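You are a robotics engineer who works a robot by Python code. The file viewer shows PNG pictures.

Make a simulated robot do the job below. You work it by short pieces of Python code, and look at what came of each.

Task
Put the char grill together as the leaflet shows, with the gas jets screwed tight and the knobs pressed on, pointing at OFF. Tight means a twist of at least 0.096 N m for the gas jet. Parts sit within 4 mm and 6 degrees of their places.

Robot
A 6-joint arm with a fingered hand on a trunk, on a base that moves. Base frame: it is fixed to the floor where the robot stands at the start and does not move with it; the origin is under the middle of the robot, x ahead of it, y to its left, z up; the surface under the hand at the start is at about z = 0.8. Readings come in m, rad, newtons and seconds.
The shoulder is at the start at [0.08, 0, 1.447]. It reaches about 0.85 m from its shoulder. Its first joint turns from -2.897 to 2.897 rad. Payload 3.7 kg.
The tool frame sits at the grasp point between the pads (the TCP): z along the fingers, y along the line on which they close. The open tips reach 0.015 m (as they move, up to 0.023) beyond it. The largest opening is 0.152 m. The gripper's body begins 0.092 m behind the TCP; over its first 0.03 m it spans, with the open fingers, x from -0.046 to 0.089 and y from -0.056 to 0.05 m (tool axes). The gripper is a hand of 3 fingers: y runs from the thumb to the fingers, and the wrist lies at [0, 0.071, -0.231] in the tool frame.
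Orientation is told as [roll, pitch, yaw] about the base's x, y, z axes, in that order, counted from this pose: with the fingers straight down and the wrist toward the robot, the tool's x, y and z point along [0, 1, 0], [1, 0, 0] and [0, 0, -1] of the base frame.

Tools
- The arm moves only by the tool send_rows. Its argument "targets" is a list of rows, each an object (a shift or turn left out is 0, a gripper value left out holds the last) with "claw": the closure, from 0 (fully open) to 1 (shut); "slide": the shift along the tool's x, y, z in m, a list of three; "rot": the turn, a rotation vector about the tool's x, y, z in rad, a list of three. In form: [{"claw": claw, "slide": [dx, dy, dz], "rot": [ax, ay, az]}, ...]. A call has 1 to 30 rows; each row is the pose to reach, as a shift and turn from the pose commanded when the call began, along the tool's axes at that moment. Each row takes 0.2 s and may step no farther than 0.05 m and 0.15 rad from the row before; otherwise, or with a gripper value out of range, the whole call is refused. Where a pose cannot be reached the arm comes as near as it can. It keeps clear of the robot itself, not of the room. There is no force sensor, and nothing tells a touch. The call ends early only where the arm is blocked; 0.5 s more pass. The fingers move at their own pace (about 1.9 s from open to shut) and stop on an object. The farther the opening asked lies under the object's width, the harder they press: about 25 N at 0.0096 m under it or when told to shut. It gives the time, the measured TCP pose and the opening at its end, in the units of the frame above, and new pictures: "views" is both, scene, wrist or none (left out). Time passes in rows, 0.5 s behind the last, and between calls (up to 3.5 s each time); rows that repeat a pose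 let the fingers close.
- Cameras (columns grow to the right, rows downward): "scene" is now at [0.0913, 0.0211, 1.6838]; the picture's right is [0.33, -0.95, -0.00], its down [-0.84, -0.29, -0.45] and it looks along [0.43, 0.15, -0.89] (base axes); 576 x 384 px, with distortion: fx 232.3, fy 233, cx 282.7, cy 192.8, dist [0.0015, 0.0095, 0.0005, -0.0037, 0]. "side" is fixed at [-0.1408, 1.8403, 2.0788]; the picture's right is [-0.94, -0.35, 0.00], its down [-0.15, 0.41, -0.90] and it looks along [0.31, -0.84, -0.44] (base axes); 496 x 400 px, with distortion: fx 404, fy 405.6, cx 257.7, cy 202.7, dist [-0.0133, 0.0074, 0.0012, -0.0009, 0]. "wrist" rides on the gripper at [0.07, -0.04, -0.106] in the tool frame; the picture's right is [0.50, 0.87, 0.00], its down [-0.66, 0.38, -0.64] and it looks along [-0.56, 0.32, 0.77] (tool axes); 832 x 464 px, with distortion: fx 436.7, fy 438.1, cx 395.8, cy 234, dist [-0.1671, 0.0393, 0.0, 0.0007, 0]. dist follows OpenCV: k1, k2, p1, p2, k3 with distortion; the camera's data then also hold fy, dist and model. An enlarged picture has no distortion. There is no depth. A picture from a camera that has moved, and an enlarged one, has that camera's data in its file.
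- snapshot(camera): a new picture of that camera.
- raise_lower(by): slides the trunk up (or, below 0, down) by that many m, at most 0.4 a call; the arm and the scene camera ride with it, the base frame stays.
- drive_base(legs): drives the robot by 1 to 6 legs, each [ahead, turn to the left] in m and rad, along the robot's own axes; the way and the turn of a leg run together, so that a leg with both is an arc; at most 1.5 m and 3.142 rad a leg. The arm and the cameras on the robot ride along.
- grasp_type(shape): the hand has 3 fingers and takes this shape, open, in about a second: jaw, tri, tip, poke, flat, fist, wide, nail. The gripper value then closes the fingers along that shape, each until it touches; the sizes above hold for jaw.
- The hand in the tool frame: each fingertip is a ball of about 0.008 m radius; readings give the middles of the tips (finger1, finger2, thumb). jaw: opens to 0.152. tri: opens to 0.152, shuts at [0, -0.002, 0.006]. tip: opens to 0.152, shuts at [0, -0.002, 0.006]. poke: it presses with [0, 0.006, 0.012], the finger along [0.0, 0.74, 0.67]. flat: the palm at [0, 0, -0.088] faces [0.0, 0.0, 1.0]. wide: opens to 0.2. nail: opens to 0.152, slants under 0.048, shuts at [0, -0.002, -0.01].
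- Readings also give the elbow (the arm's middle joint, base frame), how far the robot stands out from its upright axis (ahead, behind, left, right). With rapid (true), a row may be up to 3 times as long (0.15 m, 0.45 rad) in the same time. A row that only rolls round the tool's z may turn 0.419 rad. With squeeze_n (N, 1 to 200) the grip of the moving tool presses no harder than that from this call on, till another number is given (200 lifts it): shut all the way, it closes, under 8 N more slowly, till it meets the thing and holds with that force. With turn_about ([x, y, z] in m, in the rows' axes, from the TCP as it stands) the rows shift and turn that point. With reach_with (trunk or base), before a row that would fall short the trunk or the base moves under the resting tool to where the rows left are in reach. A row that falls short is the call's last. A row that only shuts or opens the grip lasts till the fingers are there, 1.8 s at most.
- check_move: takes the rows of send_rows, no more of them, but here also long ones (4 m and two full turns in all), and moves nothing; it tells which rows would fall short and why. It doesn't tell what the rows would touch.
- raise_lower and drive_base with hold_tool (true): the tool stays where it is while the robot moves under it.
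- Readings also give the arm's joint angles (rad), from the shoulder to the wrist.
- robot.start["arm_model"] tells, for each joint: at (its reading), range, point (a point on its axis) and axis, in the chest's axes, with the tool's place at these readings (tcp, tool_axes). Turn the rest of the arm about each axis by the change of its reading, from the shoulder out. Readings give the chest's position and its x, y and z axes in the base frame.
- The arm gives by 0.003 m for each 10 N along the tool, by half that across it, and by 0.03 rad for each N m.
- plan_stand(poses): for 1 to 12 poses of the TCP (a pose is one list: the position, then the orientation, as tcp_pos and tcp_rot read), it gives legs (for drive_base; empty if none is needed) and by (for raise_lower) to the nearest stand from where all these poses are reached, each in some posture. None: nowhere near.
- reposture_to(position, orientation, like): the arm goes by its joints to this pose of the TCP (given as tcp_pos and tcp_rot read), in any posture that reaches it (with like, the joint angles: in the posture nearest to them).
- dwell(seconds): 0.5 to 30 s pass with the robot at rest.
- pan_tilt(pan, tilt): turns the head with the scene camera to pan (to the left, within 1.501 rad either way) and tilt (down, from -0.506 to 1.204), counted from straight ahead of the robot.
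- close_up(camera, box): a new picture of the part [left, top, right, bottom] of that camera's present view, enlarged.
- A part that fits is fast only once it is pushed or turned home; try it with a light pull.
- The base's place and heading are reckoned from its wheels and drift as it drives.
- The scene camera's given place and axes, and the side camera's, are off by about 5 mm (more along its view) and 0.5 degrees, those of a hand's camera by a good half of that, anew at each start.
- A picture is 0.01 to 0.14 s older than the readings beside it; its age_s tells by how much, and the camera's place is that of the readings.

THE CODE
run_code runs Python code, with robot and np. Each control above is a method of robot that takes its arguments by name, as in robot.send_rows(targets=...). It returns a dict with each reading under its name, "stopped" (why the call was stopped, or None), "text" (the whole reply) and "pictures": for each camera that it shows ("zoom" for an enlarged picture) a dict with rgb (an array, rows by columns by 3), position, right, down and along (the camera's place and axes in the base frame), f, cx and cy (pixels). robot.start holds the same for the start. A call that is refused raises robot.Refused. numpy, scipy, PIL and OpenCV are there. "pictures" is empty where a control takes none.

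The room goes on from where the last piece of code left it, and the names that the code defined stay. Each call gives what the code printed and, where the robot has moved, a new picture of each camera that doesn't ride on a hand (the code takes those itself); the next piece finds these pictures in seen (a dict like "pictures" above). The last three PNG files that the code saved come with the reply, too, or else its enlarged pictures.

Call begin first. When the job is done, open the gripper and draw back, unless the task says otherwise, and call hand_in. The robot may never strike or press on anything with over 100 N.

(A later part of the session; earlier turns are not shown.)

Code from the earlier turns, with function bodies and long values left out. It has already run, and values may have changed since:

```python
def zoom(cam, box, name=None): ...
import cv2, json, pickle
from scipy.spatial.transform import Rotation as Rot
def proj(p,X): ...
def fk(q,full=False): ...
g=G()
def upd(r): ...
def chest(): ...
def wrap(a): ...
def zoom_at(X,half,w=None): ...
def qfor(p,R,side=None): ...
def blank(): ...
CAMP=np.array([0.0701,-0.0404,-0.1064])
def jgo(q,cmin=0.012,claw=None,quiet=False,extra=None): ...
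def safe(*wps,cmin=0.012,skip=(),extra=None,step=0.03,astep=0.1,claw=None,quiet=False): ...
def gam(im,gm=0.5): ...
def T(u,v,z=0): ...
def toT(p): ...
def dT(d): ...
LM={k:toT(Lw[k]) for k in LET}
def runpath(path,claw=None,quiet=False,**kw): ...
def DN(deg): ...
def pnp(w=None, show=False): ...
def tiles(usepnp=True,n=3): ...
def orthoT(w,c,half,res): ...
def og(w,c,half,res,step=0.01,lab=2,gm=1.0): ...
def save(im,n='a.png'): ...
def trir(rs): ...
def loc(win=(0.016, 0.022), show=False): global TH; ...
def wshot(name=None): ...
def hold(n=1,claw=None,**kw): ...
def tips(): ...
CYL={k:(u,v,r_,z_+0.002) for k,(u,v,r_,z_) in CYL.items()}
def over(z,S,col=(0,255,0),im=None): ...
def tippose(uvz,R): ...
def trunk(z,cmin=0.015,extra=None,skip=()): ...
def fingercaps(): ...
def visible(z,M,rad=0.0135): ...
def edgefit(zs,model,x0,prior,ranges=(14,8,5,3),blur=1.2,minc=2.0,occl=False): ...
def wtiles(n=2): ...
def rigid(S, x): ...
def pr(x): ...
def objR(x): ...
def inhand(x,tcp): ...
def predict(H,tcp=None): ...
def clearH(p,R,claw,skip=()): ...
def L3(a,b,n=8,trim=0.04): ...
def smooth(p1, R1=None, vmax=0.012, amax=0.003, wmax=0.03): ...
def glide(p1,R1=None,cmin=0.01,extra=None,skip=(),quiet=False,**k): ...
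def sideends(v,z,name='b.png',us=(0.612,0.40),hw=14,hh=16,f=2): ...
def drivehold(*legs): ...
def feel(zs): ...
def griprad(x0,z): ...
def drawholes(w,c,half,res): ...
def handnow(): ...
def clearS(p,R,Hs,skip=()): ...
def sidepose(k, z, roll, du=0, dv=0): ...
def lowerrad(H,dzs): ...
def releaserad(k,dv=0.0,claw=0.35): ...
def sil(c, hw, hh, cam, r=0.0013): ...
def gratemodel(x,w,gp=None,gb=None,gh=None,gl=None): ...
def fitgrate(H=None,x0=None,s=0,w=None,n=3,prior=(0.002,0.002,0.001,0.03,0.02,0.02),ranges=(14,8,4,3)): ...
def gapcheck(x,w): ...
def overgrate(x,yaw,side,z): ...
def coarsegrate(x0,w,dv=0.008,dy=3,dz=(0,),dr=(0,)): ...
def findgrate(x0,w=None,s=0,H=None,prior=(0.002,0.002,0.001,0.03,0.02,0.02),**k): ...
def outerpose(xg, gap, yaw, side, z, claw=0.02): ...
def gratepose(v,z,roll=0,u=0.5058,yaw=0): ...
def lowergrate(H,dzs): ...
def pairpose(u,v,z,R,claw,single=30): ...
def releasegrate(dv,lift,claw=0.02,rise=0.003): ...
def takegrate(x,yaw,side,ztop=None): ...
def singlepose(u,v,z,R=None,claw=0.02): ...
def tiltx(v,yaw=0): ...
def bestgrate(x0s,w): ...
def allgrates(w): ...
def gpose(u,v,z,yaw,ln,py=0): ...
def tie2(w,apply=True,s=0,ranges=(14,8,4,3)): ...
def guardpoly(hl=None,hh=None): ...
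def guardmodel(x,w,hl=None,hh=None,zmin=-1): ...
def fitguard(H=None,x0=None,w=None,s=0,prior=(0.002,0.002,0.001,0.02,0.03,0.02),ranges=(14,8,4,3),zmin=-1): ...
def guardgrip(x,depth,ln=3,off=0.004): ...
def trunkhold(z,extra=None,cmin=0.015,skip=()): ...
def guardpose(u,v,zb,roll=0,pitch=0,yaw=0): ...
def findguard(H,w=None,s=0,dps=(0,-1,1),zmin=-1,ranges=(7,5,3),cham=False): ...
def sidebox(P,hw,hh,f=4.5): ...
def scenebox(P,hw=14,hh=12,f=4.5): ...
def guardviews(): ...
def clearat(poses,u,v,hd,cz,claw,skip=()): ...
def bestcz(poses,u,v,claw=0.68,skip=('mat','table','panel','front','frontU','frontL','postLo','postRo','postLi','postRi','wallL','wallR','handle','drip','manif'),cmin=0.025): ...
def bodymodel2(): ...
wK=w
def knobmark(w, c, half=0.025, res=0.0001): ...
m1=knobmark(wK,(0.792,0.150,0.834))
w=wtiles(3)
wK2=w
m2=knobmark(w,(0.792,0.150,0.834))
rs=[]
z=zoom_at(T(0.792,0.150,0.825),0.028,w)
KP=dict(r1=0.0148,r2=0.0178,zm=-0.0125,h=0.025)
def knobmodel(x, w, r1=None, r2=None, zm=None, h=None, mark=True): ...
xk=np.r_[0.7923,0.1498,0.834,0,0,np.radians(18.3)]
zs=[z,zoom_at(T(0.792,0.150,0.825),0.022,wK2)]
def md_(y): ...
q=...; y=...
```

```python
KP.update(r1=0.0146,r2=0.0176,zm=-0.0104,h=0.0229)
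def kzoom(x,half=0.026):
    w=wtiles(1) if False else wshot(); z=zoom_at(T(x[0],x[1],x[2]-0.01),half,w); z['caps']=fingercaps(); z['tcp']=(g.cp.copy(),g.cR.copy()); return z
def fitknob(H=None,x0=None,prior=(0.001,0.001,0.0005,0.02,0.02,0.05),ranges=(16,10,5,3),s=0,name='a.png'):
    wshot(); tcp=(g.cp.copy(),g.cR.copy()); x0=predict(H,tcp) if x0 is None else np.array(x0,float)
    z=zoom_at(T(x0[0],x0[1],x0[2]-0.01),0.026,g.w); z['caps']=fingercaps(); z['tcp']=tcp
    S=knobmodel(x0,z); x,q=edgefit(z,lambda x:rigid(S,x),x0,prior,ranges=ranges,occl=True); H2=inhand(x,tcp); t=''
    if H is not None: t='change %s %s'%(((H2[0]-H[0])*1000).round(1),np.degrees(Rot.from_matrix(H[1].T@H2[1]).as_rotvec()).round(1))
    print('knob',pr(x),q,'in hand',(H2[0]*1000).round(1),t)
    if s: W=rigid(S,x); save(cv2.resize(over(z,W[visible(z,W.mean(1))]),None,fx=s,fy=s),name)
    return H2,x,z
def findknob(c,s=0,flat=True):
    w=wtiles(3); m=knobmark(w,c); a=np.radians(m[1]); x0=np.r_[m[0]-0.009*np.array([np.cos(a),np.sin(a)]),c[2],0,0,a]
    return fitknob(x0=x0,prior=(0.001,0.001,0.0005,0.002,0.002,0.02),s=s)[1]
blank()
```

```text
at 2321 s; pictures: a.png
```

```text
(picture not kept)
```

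```python
def gripknob(name,x,yaw,zbase,claw=0.66,sq=20):
    R=DN(yaw); sk=(name,)
    safe(tippose((x[0],x[1],x[2]+0.022),R),cmin=0.008,step=0.01,astep=0.08,claw=claw,skip=sk,quiet=True); hold(2,claw)
    x=fitknob(x0=x,prior=(0.001,0.001,0.0003,0.002,0.002,0.02))[1]
    glide(*tippose((x[0],x[1],x[2]-0.008),R),cmin=0.002,skip=sk,vmax=0.005,amax=0.002,quiet=True)
    x=fitknob(x0=x,prior=(0.001,0.001,0.0003,0.002,0.002,0.02))[1]; g.free=False
    glide(*tippose((x[0],x[1],x[2]-0.0135),R),cmin=-0.001,skip=sk,vmax=0.002,amax=0.001,quiet=True); wshot(); print('give',(dT(g.cp-g.p)*1000).round(1))
    hold(2,0.73); hold(5,1.0,squeeze_n=sq); print(tips())
    H,x,z=fitknob(x0=x)
    runpath(smooth(g.p+[0,0,0.012],vmax=0.003,amax=0.001),quiet=True); g.free=True
    H,x,z=fitknob(H,s=1.5); print(tips())
    return H,x
xk=fitknob(x0=np.r_[0.793,0.1498,0.834,0,0,0.325],prior=(0.001,0.001,0.0003,0.002,0.002,0.02))[1]
CYL['knA']=(xk[0],xk[1],0.018,0.834); CYL['knB']=(0.780,0.0875,0.018,0.834); CYL['knC']=(0.844,0.0495,0.018,0.834)
for k in ('jM','jL','jR'): CYL.pop(k,None)
Hk,xk=gripknob('knA',xk,120+np.degrees(xk[5]),0.809)
```

```text
knob [792.9 150.6 833.7] mm, [-2.05  0.06 15.81] deg (0.45, 62) in hand [-19.5  17.   32.6] 
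knob [793.5 151.  833.7] mm, [-2.03  0.14 15.35] deg (0.38, 62) in hand [-1.3 -0.  28.1] 
knob [792.5 149.6 833.8] mm, [-1.97  0.2  14.98] deg (0.5, 62) in hand [ 1.6 -0.1 -2.2] 
give [ 0.8  0.3 -0.1]
tips [[20.2, 11.3, 5.0], [-19.1, 10.6, 4.5], [-0.6, -22.3, 4.5]] circle c [0.7 0.1] r 22.4 w 32.0
knob [792.5 147.8 836.2] mm, [-1.76 -1.94 17.2 ] deg (0.36, 37) in hand [  2.2  -0.7 -10. ] 
knob [791.5 147.3 848.5] mm, [-2.05 -1.75 17.18] deg (0.46, 37) in hand [  2.2  -0.8 -10.2] change [ 0.  -0.1 -0.2] [-0.2  0.2 -0.1]
tips [[20.2, 11.3, 5.0], [-19.1, 10.6, 4.5], [-0.6, -22.3, 4.5]] circle c [0.7 0.1] r 22.4 w 32.0
at 2331 s; pictures: scene, side, a.png
```

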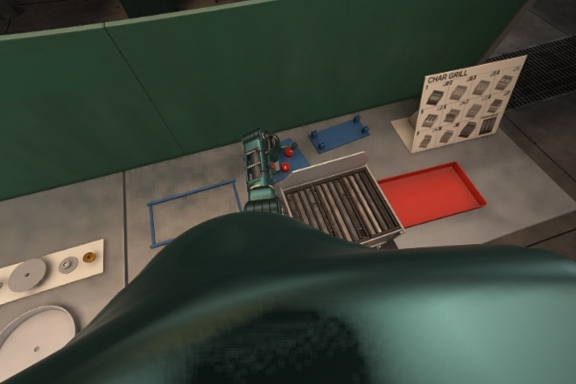

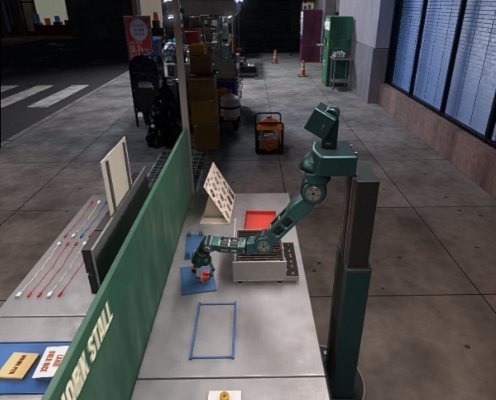

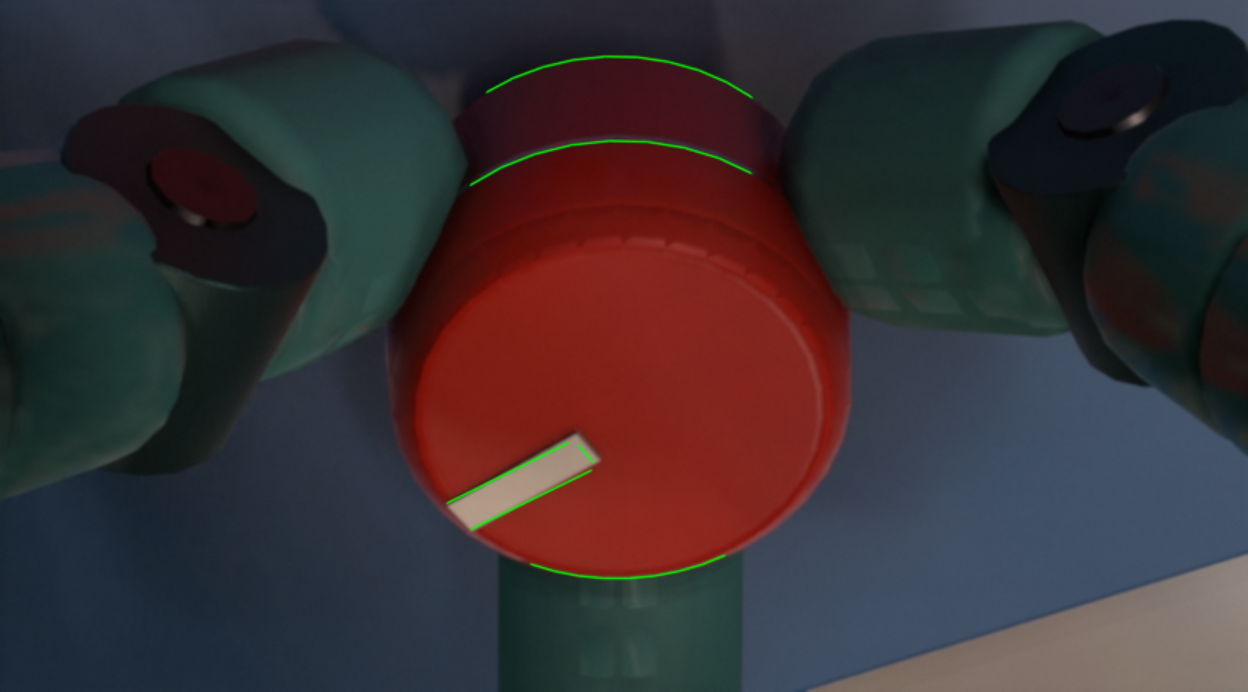

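```python
x0=np.r_[0.793,0.1498,0.834,0,0,0.325]
for zz in zs:
  S=knobmodel(x0,zz)
  for rg in [(16,10,5,3),(5,3)]:
    x,q=edgefit(zz,lambda x:rigid(S,x),x0,(0.001,0.001,0.0003,0.002,0.002,0.02),ranges=rg); print(pr(x),q)
print(KP)
blank()
```

```text
[792.9 150.6 833.7] mm, [-2.09  0.05 15.78] deg (0.48, 62)
[793.  149.9 833.9] mm, [-0.   -0.04 18.63] deg (0.09, 62)
[792.9 150.5 833.8] mm, [-2.01  0.04 15.97] deg (0.4, 58)
[793.  149.9 834. ] mm, [-0.09 -0.04 18.52] deg (0.04, 58)
{'r1': 0.0146, 'r2': 0.0176, 'zm': -0.0104, 'h': 0.0229}
at 2331 s; pictures: a.png
```

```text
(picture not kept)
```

```python
def fitknob(H=None,x0=None,prior=(0.001,0.001,0.0008,0.02,0.02,0.03),dzs=(0,-0.0012,0.0012),s=0,name='a.png',usemark=True):
    wshot(); tcp=(g.cp.copy(),g.cR.copy()); x0=predict(H,tcp) if x0 is None else np.array(x0,float)
    z=zoom_at(T(x0[0],x0[1],x0[2]-0.008),0.026,g.w); z['caps']=fingercaps(); z['tcp']=tcp; best=None
    for dz in dzs:
        xs=x0.copy(); xs[2]+=dz
        if usemark:
            m=knobmark(z,(xs[0],xs[1],xs[2]+0.0004),half=0.02); a=np.radians(m[1])
            if abs(m[2][0]-0.0118)<0.0015 and abs(wrap(a-xs[5]))<0.5: xs[:2]=m[0]-0.00895*np.array([np.cos(a),np.sin(a)]); xs[5]=a
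            else: print('   mark not used',m)
        S=knobmodel(xs,z); x,q=edgefit(z,lambda x:rigid(S,x),xs,prior,ranges=(6,4,3),occl=True); sc=q[0]-0.02*q[1]
        if best is None or sc<best[0]: best=(sc,x,q,S)
    _,x,q,S=best; H2=inhand(x,tcp); t=''
    if H is not None: t='change %s %s'%(((H2[0]-H[0])*1000).round(1),np.degrees(Rot.from_matrix(H[1].T@H2[1]).as_rotvec()).round(1))
    print('knob',pr(x),q,'in hand',(H2[0]*1000).round(1),t)
    if s: W=rigid(S,x); save(cv2.resize(over(z,W[visible(z,W.mean(1))]),None,fx=s,fy=s),name)
    return H2,x,z
x0=xk.copy(); x0[3:5]=0
for dz in (-0.003,-0.002,-0.001,0,0.001): fitknob(x0=x0,dzs=(dz,))
Hk,xk,z=fitknob(x0=x0,dzs=(-0.002,-0.001,0,0.001),s=1.5)
```

```text
knob [791.9 147.1 848.4] mm, [-0.93 -0.41 19.89] deg (0.44, 36) in hand [  2.   -1.2 -10.1] 
knob [792.  147.  848.5] mm, [-0.69 -0.23 20.26] deg (0.24, 36) in hand [  2.1  -1.3 -10.2] 
knob [791.9 147.1 848.5] mm, [-1.12 -0.53 19.6 ] deg (0.42, 36) in hand [  2.1  -1.1 -10.1] 
knob [791.3 146.7 848.6] mm, [-0.38 -2.84 18.92] deg (0.14, 36) in hand [  2.8  -1.1 -10.3] 
knob [791.3 146.6 848.7] mm, [-0.33 -2.79 18.91] deg (0.14, 36) in hand [  2.8  -1.1 -10.4] 
knob [791.4 146.6 848.6] mm, [-0.31 -2.84 19.08] deg (0.07, 36) in hand [  2.8  -1.1 -10.3]
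at 2331 s; pictures: a.png
```

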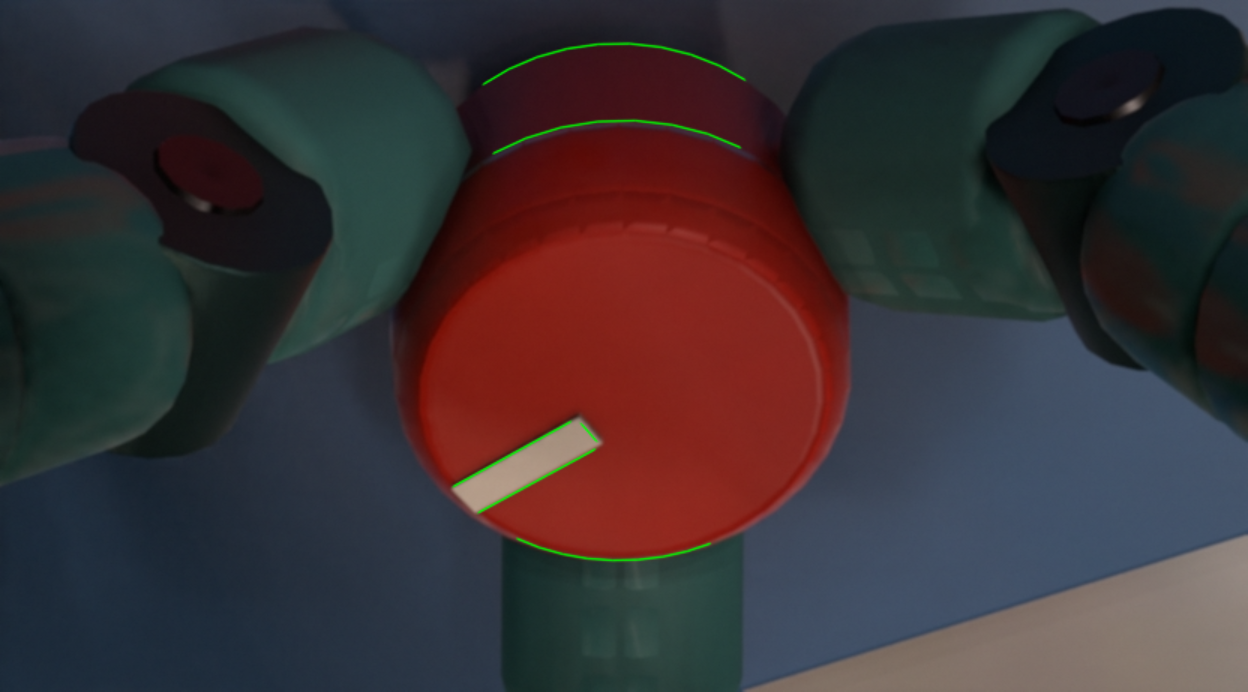

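```python
del CYL['knA']
KX=np.array([[0,0,0.003,0.02]])
safe((g.p+[0,0,0.05],None),cmin=0.003,step=0.015,quiet=True)
safe((T(0.76,0.25,1.0),DN(137)),cmin=0.02,quiet=True)
trunk(1.475)
print(robot.start['arm_model'] if False else [ (j['range']) for j in robot.start['arm_model']['joints']] if 'joints' in robot.start['arm_model'] else robot.start['arm_model'])
c,C=chest()
for q in ([0,0.2,0,2.1,0,0.8,-2.3],[0,0.2,0,2.1,0,0.8,0],[0,0.3,0,1.9,0,1.2,0],[0,0.4,0,1.7,0,1.4,0]):
    p,R=fk(np.array(q,float)); print(q,toT(c+C@p),dT(C@R[:,2]))
print(toT(robot.snapshot(camera='scene')['pictures']['scene']['position']))
blank()
```

```text
chest 1.4708 tcp [0.7597 0.2494 1.0882]
{'at': [0.23021, 0.85678, 0.0, 0.47333, -0.16284, -2.0101, -0.24731], 'range': [[-2.86234, 2.86234], [-1.15192, 2.16421], [0.0, 0.0], [0.03491, 2.56563], [-2.86234, 2.86234], [-2.00713, 0.95993], [-3.00197, 3.00197]], 'point': [[0.0799, 0.0001, 0.0983], [0.0799, 0.0001, 0.0001], [0.1553, -0.0176, -0.067], [0.3534, -0.064, -0.1969], [0.4245, -0.0807, -0.251], [0.5927, -0.1201, -0.2934], [0.5478, -0.1201, -0.347]], 'axis': [[0.0, 0.0, -1.0], [-0.2281, -0.9736, 0.0], [0.0, 0.0, 0.0], [-0.2281, -0.9736, 0.0], [0.9456, -0.2216, -0.2383], [-0.1875, -0.9696, 0.1574], [-0.6428, 0.0, -0.766]], 'slides': [False, False, False, False, False, False, False], 'tcp': [0.522, -0.1201, -0.5239], 'tool_axes': [[0.0, 1.0, -0.0001], [1.0, 0.0, 0.0], [0.0, -0.0001, -1.0]]}
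[0, 0.2, 0, 2.1, 0, 0.8, -2.3] [0.6781 0.3457 1.5107] [0.4677 0.4715 0.7476]
[0, 0.2, 0, 2.1, 0, 0.8, 0] [0.5206 0.2783 1.5172] [-0.6103  0.0102  0.7921]
[0, 0.3, 0, 1.9, 0, 1.2, 0] [0.5035 0.2786 1.4714] [-0.8171  0.0137  0.5763]
[0, 0.4, 0, 1.7, 0, 1.4, 0] [0.5275 0.2782 1.4469] [-0.8705  0.0146  0.4919]
[0.2962 0.263  1.7087]
at 2336 s; pictures: scene, side, a.png
```

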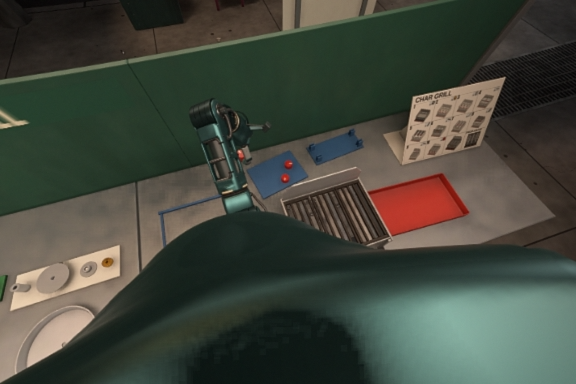

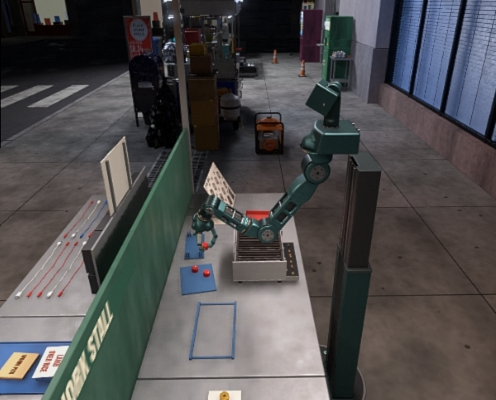

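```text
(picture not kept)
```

```python
jgo([0,0.1,0,2.2,0,-1.5,-2.3],cmin=0.04,quiet=True)
jgo([0,0.2,0,2.1,0,0.8,0],cmin=0.04)
r=upd(robot.pan_tilt(pan=0.0,tilt=0.6)); sp=r['pictures']['scene']
xh=g.p+g.R@(Hk[0]+[0,0,0.024]); uv=proj(sp,xh)[0]; print(uv,np.linalg.norm(xh-sp['position']))
z=zoom('scene',[uv[0]-48,uv[1]-32,uv[0]+48,uv[1]+32]); zU=z
save(cv2.resize(gam(z['rgb'],0.6),None,fx=2.6,fy=2.6,interpolation=cv2.INTER_CUBIC),'a.png')
```

```text
at T [0.5205 0.2789 1.5166] yaw 179.0 d [-0.4  0.5 -0.6] da [ 1. -1.  1.] w 0.0323 cz 1.4708
[279.5788 256.0035] 0.289034297924882
at 2347 s; pictures: scene, side, a.png
```

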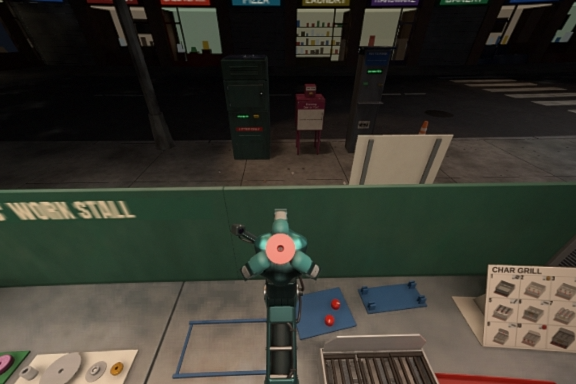

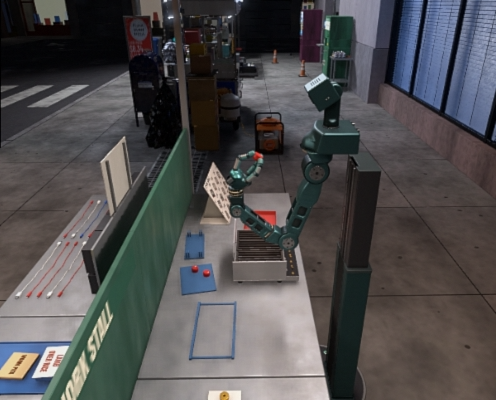

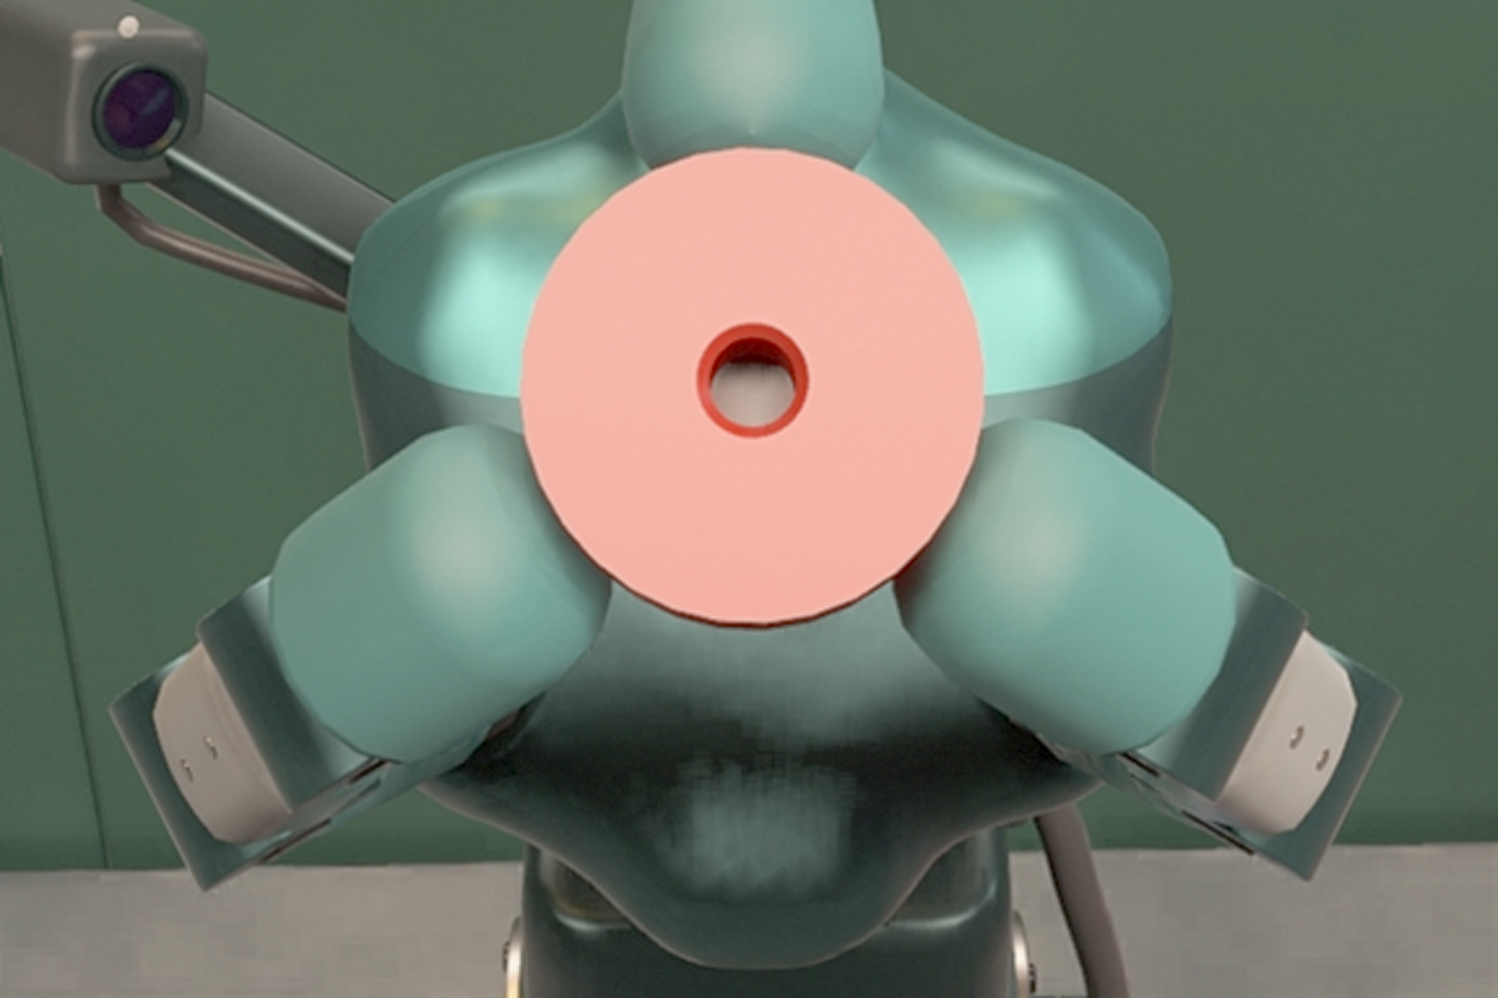

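```python
print('bottom in hand',(Hk[0]+Hk[1]@[0,0,-0.024])*1000, CAMP)
upd(robot.pan_tilt(pan=-0.9,tilt=1.1))
jgo([0,0.1,0,2.2,0,-1.5,2.3],cmin=0.04,quiet=True)
Hk2,xk,z=fitknob(Hk,usemark=False,dzs=(0,))
qs=qfor(*tippose((0.32,-0.06,0.99),DN(120))); print(qs, g.r['joint angles'])
qm=np.array([qs[0]*0.8,0.0,0,2.1,0,-1.4,2.4]); jgo(qm,cmin=0.04); jgo(qs,cmin=0.025)
w=wshot(); save(gam(w['rgb'],0.7),'a.png')
```

```text
bottom in hand [ 1.7942 -1.7558 13.6749] [ 0.0701 -0.0404 -0.1064]
knob [ 686.5  210.6 1094.3] mm, [-11.9   29.57  96.63] deg (0.49, 33) in hand [  2.2  -1.5 -10.7] change [-0.6 -0.4 -0.4] [-0.8  1.2  0.7]
[ 1.5527  0.0009  0.      2.0793  0.3287 -1.4577  2.6875] [-0.005, 0.101, 0.0, 2.203, -0.003, -1.501, 2.302]
Traceback (most recent call last):
  File "code339", line 6, in <module>
    qm=np.array([qs[0]*0.8,0.0,0,2.1,0,-1.4,2.4]); jgo(qm,cmin=0.04); jgo(qs,cmin=0.025)
                                                   ~~~^^^^^^^^^^^^^^
  File "code35", line 49, in jgo
    if cl[0]<cmin: raise RuntimeError('close %s'%(cl,))
                   ^^^^^^^^^^^^^^^^^^^^^^^^^^^^^^^^^^^^
RuntimeError: close (0.0213, 'guard', (5, 17))
at 2356 s; pictures: scene, side, 5540_zoom.png
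```

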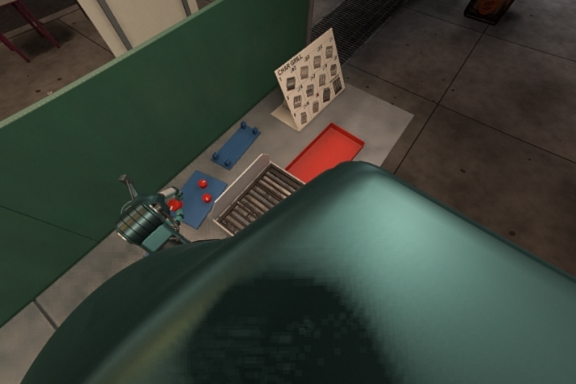

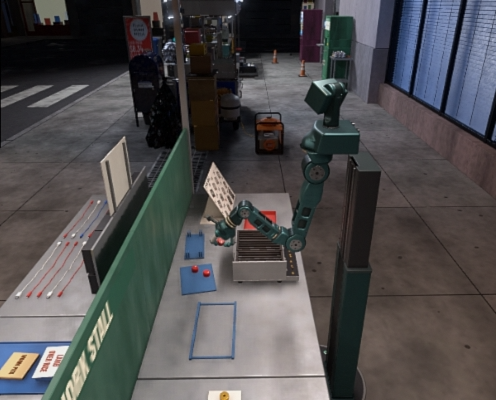

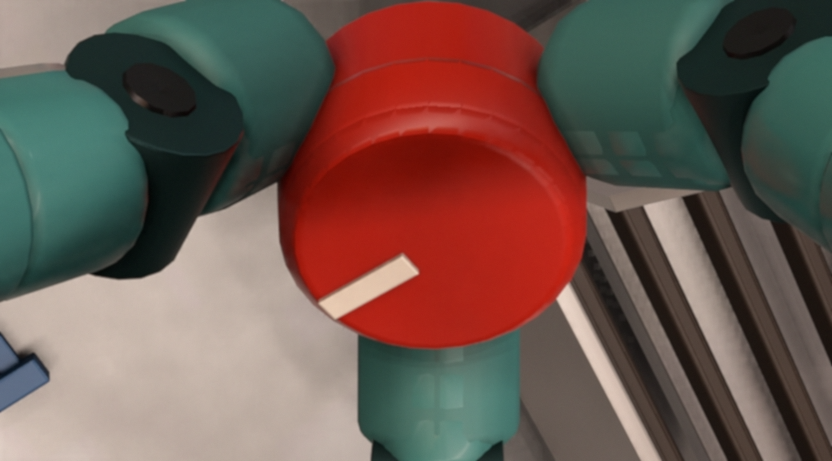

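```python
_knobmodel=knobmodel
def knobmodel(x,w,r3=None,z3=None,**k):
    S=_knobmodel(x,w,**k); r3=KP.get('r3',0.0166) if r3 is None else r3; z3=KP.get('z3',-0.0035) if z3 is None else z3; r2,zm=KP['r2'],KP['zm']
    cam=objR(x).T@(w['position']-T(*x[:3])); a0=np.arctan2(cam[1],cam[0]); d=np.hypot(cam[0],cam[1])
    sl=(r3-r2)/(z3-zm); rc=r2+sl*(cam[2]-zm); da=np.arccos(np.clip(rc/d,-1,1))
    for s in (1,-1):
        t=a0+s*da; e=np.array([np.cos(t),np.sin(t),0]); A=e*r2+[0,0,zm]; B=e*r3+[0,0,z3]; S+=L3(A+(B-A)*0.1,A+(B-A)*0.9,5,0)
        tt=a0+s*np.linspace(da+0.08,np.radians(135),7); P=np.c_[r3*np.cos(tt),r3*np.sin(tt),np.full(7,z3)]; S+=[(P[i],P[i+1]) for i in range(6)]
    return S
x0=np.r_[0.793,0.1499,0.834,0,0,np.radians(18.55)]
md_=lambda y:rigid(knobmodel(x0,zs[0],y[0],y[1]),x0)
y,q=edgefit(zs[0],md_,[0.0166,-0.0035],[0.001,0.002],ranges=(8,5,3)); print(y,q,g.cov); KP.update(r3=y[0],z3=y[1])
save(cv2.resize(over(zs[0],md_(y)),None,fx=1.5,fy=1.5),'b.png')
q=np.array(g.r['joint angles']); q[1]=0.1; q[3]=2.4; jgo(q,cmin=0.04,quiet=True); q[0]=1.5; jgo(q,cmin=0.04,quiet=True)
jgo(qfor(*tippose((0.32,-0.06,1.0),DN(120))),cmin=0.025)
Hk2,xk,z=fitknob(Hk,dzs=(-0.003,-0.002,-0.001,0),s=1.5); print('bottom in hand',(Hk2[0]+Hk2[1]@[0,0,-0.024])*1000, g.cov*1000)
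```

```text
[ 0.0168 -0.003 ] (0.17, 84) [0.0001 0.0003]
at T [ 0.3206 -0.061   1.0081] yaw 119.9 d [ 0.6 -1.1  1.9] da [-2. -1. -2.] w 0.0328 cz 1.4708
knob [ 319.2  -63.7 1018.5] mm, [-0.98 -1.14  4.06] deg (0.31, 48) in hand [  2.5  -1.9 -11.4] change [-0.2 -0.8 -1.1] [-0.6  1.7  0.8]
bottom in hand [ 2.3021 -2.4808 12.5999] [ 0.1094  0.1056  0.1533  7.3591 10.6924 13.5751]
at 2364 s; pictures: scene, side, b.png, a.png
```

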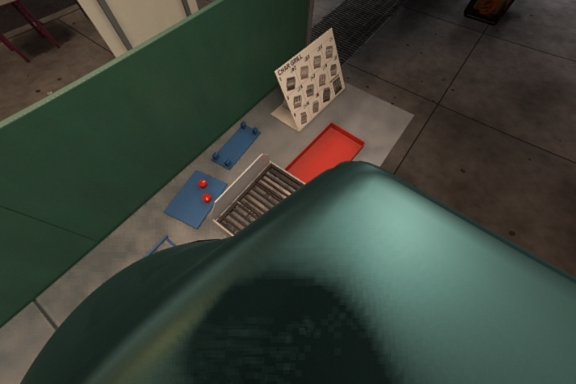

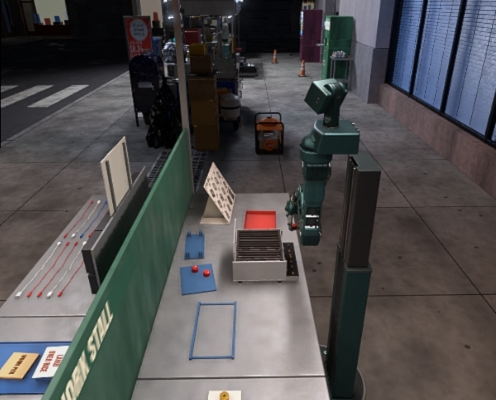

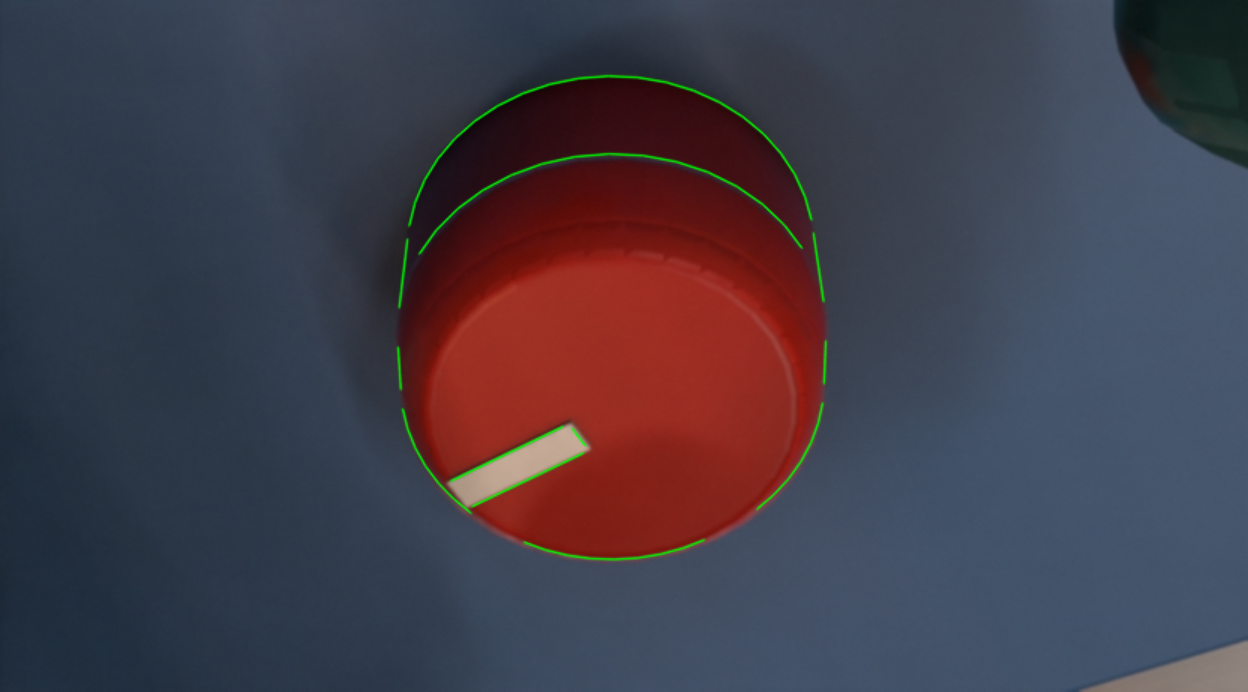

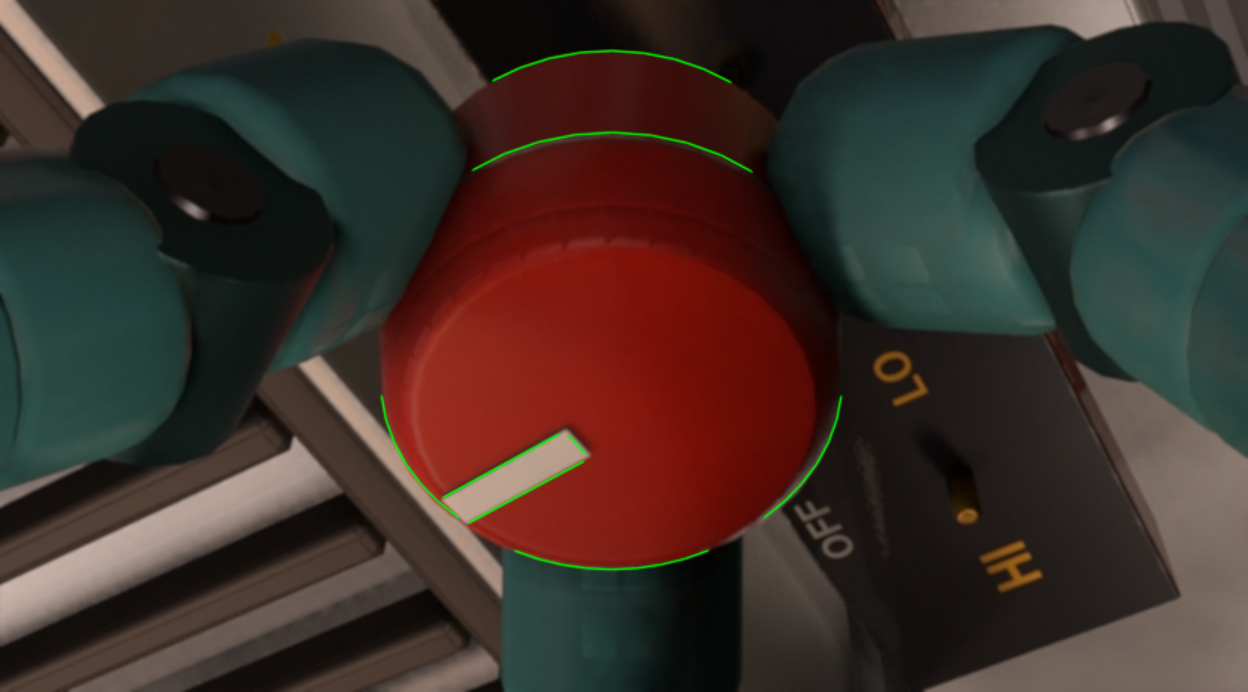

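```python
print({k:np.round(v,4).tolist() for k,v in LM.items()})
Hk=Hk2
safe(tippose((0.325,-0.135,0.93),DN(120)),cmin=0.012,step=0.02)
w=wtiles(3); save(gam(w['rgb'],0.6),'a.png')
save(og(w,(0.338,-0.102,0.860),0.03,0.00005,step=0.005,gm=0.6),'b.png')
```

```text
{'LO_R': [0.3375, -0.1314, 0.8457], 'HI_R': [0.3378, -0.0722, 0.8457], 'OFF_R': [0.3685, -0.1014, 0.8457], 'LO_M': [0.3375, -0.0293, 0.8457], 'HI_M': [0.3378, 0.03, 0.8457], 'OFF_M': [0.3685, 0.0008, 0.8457], 'LO_L': [0.3375, 0.0728, 0.8457], 'HI_L': [0.3377, 0.1321, 0.8457], 'OFF_L': [0.3685, 0.1029, 0.8457]}
at T [ 0.325  -0.1327  0.9342] yaw 120.0 d [-0.   2.3 -1.8] da [-1.  2. -1.] w 0.033 cz 1.4708
at 2366 s; pictures: scene, side, a.png, b.png
```

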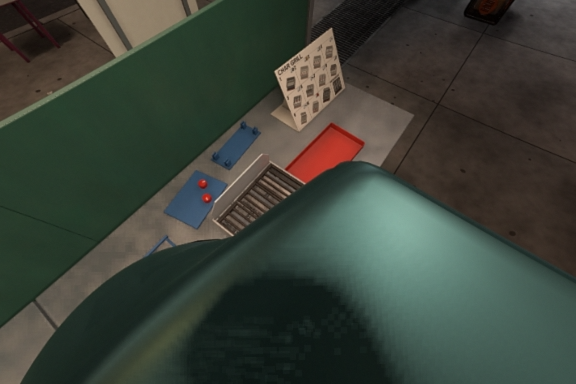

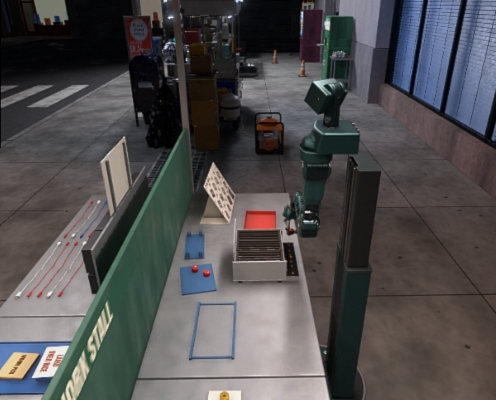

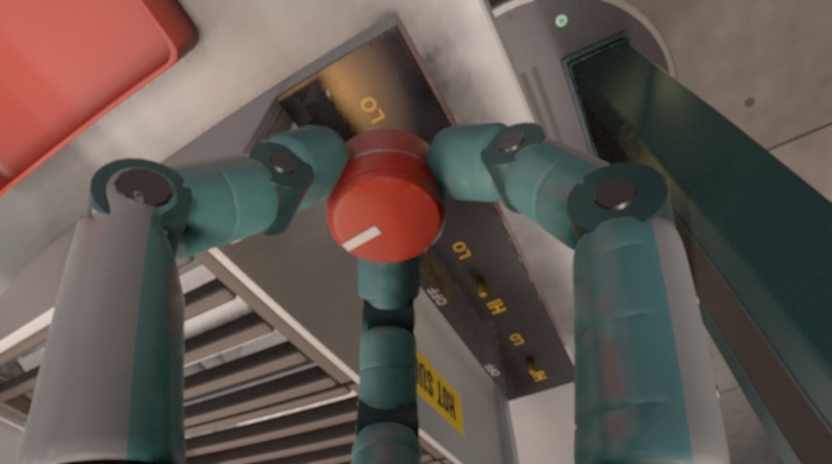

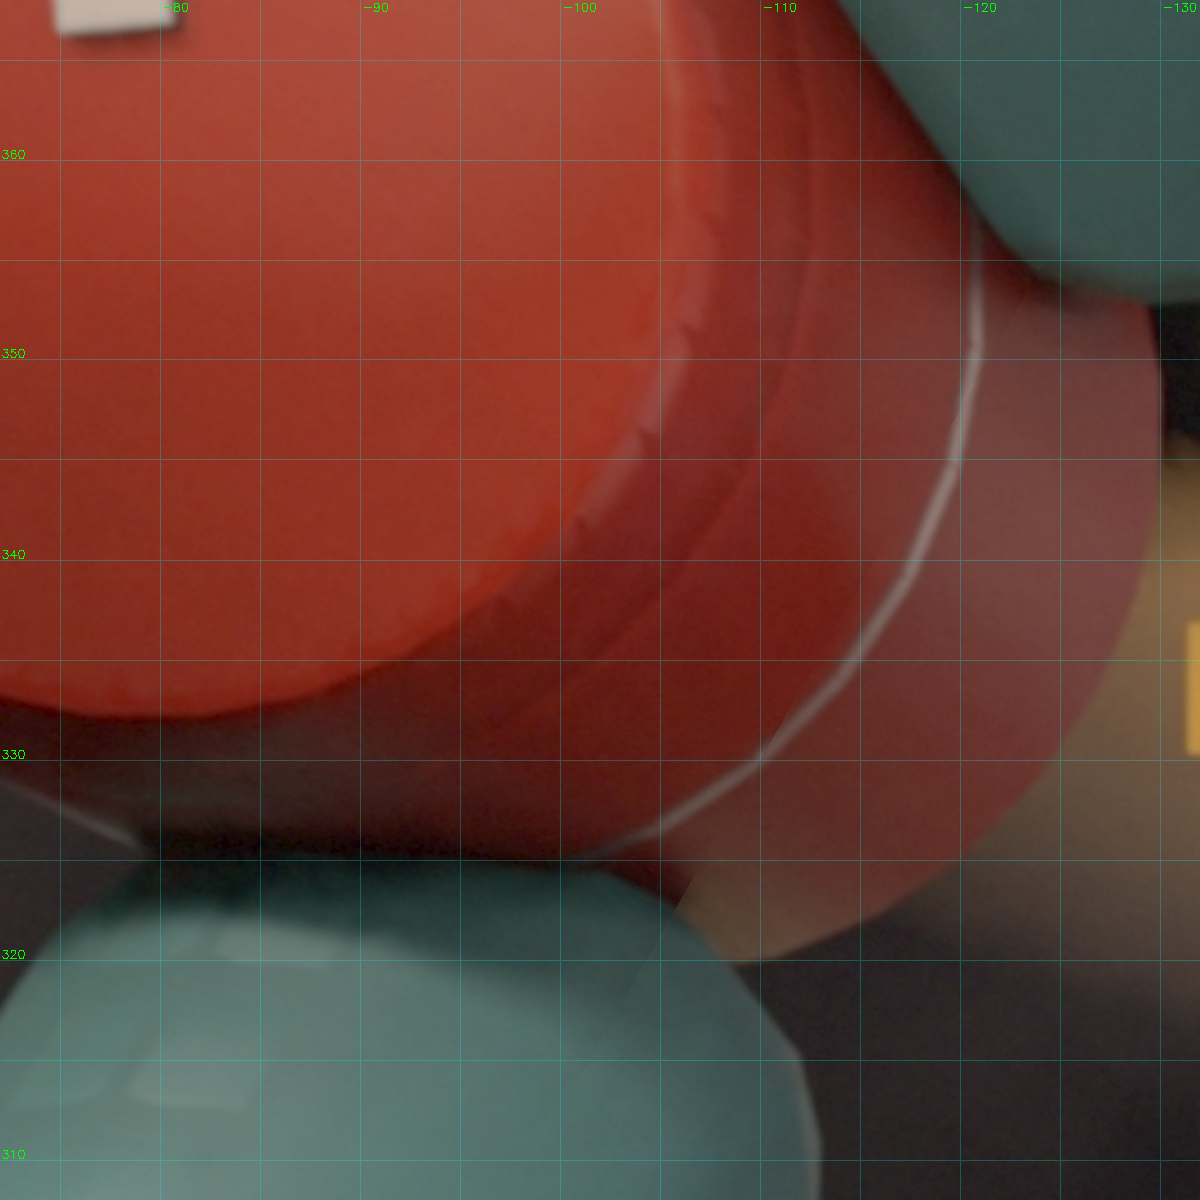

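```python
safe(tippose((0.334,-0.095,0.94),DN(120)),cmin=0.01,step=0.02)
loc(); w=tiles(True); wS1=w; save(gam(w['rgb'],0.6),'a.png')
save(og(w,(0.338,-0.102,0.8457),0.045,0.00007,step=0.005,gm=0.6),'b.png')
```

```text
at T [ 0.3333 -0.0948  0.9457] yaw 120.1 d [-0.7  0.2 -0.3] da [-5. -1.  1.] w 0.033 cz 1.4708
loc n 4 shift mm [-0.1 -1.2] rot deg -0.23 res 0.95 scale 1.0077
pnp n 5 rms 0.085 shift [ 1.4  0.4 -1.3] rot [1.7 4.7 0.5]
at 2367 s; pictures: scene, side, a.png, b.png
```

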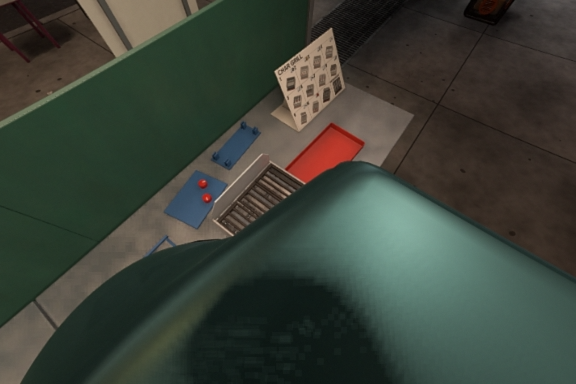

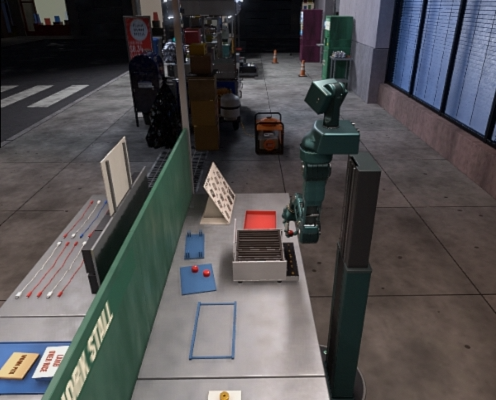

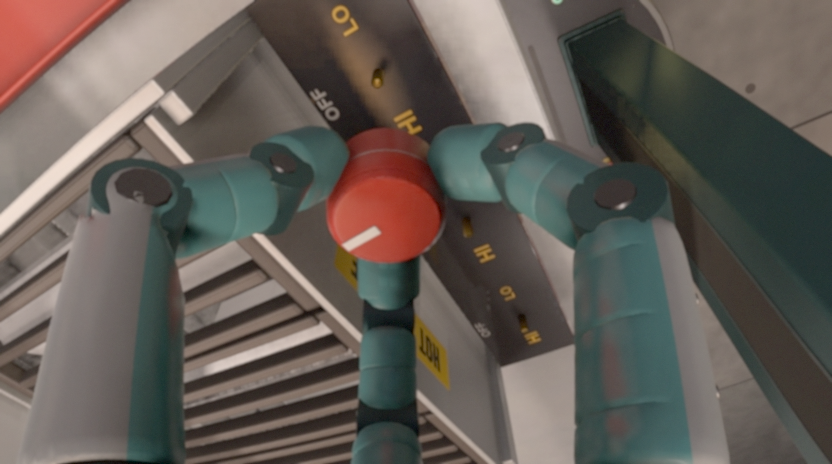

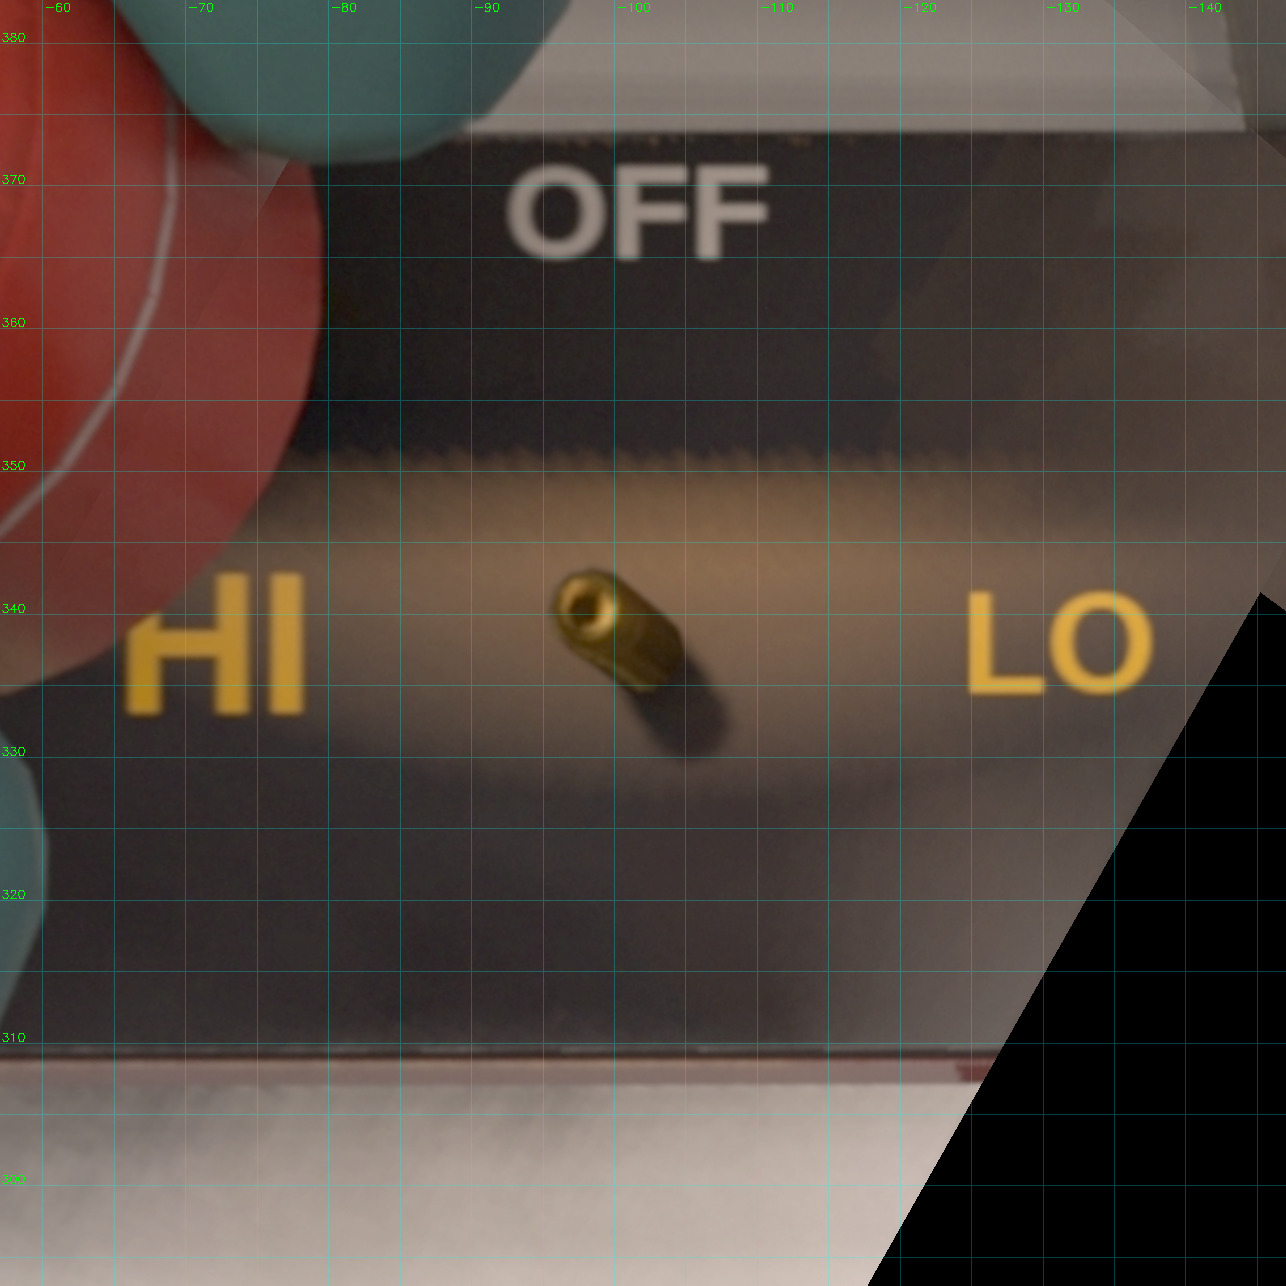

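```python
STU=0.3376
def knobbottom(H,k=1.0125):
    b=H[0]+H[1]@[0,0,-0.0232]; return CAMP+(b-CAMP)*k
def overstem(H,sv,zb,yaw): R=DN(yaw); return T(STU,sv,zb)-R@knobbottom(H),R
def knoberr(H,sv,show=False):
    w=wshot(); e=pnp(show=show); P=g.cp+g.cR@knobbottom(H)
    if e is not None: P=w['position']+e[:3]+Rot.from_rotvec(e[3:]).as_matrix()@(P-w['position'])
    d=toT(P)-[STU,sv,0.8457]; print('   bore from stem foot',(d*1000).round(1)); return d
sv=-0.1021; ykn=117
print(clearH(*overstem(Hk,sv,0.847,ykn),0.81))
glide(*overstem(Hk,sv,0.895,ykn),cmin=0.001,vmax=0.006,amax=0.002,quiet=True); d=knoberr(Hk,sv)
glide(*overstem(Hk,sv,0.866,ykn),cmin=0.001,vmax=0.004,amax=0.001,quiet=True); d=knoberr(Hk,sv)
w=wshot(); save(gam(w['rgb'],0.6),'a.png')
save(sidebox((0.338,sv,0.87),18,16,6),'b.png')
```

```text
[('panel', (0.1, 5)), ('postRo', (1.5, 20)), ('wallR', (1.9, 20)), ('front', (3.8, 14))]
pnp n 5 rms 0.033 shift [ 0.   0.2 -0.4] rot [ 2.9  1.9 -0.9]
   bore from stem foot [-0.3  0.7 48.9]
pnp n 5 rms 0.020 shift [ 0.3  0.6 -1.1] rot [ 3.3 -0.1 -1.3]
   bore from stem foot [ 0.2  0.9 19.3]
at 2372 s; pictures: scene, side, a.png, b.png
```

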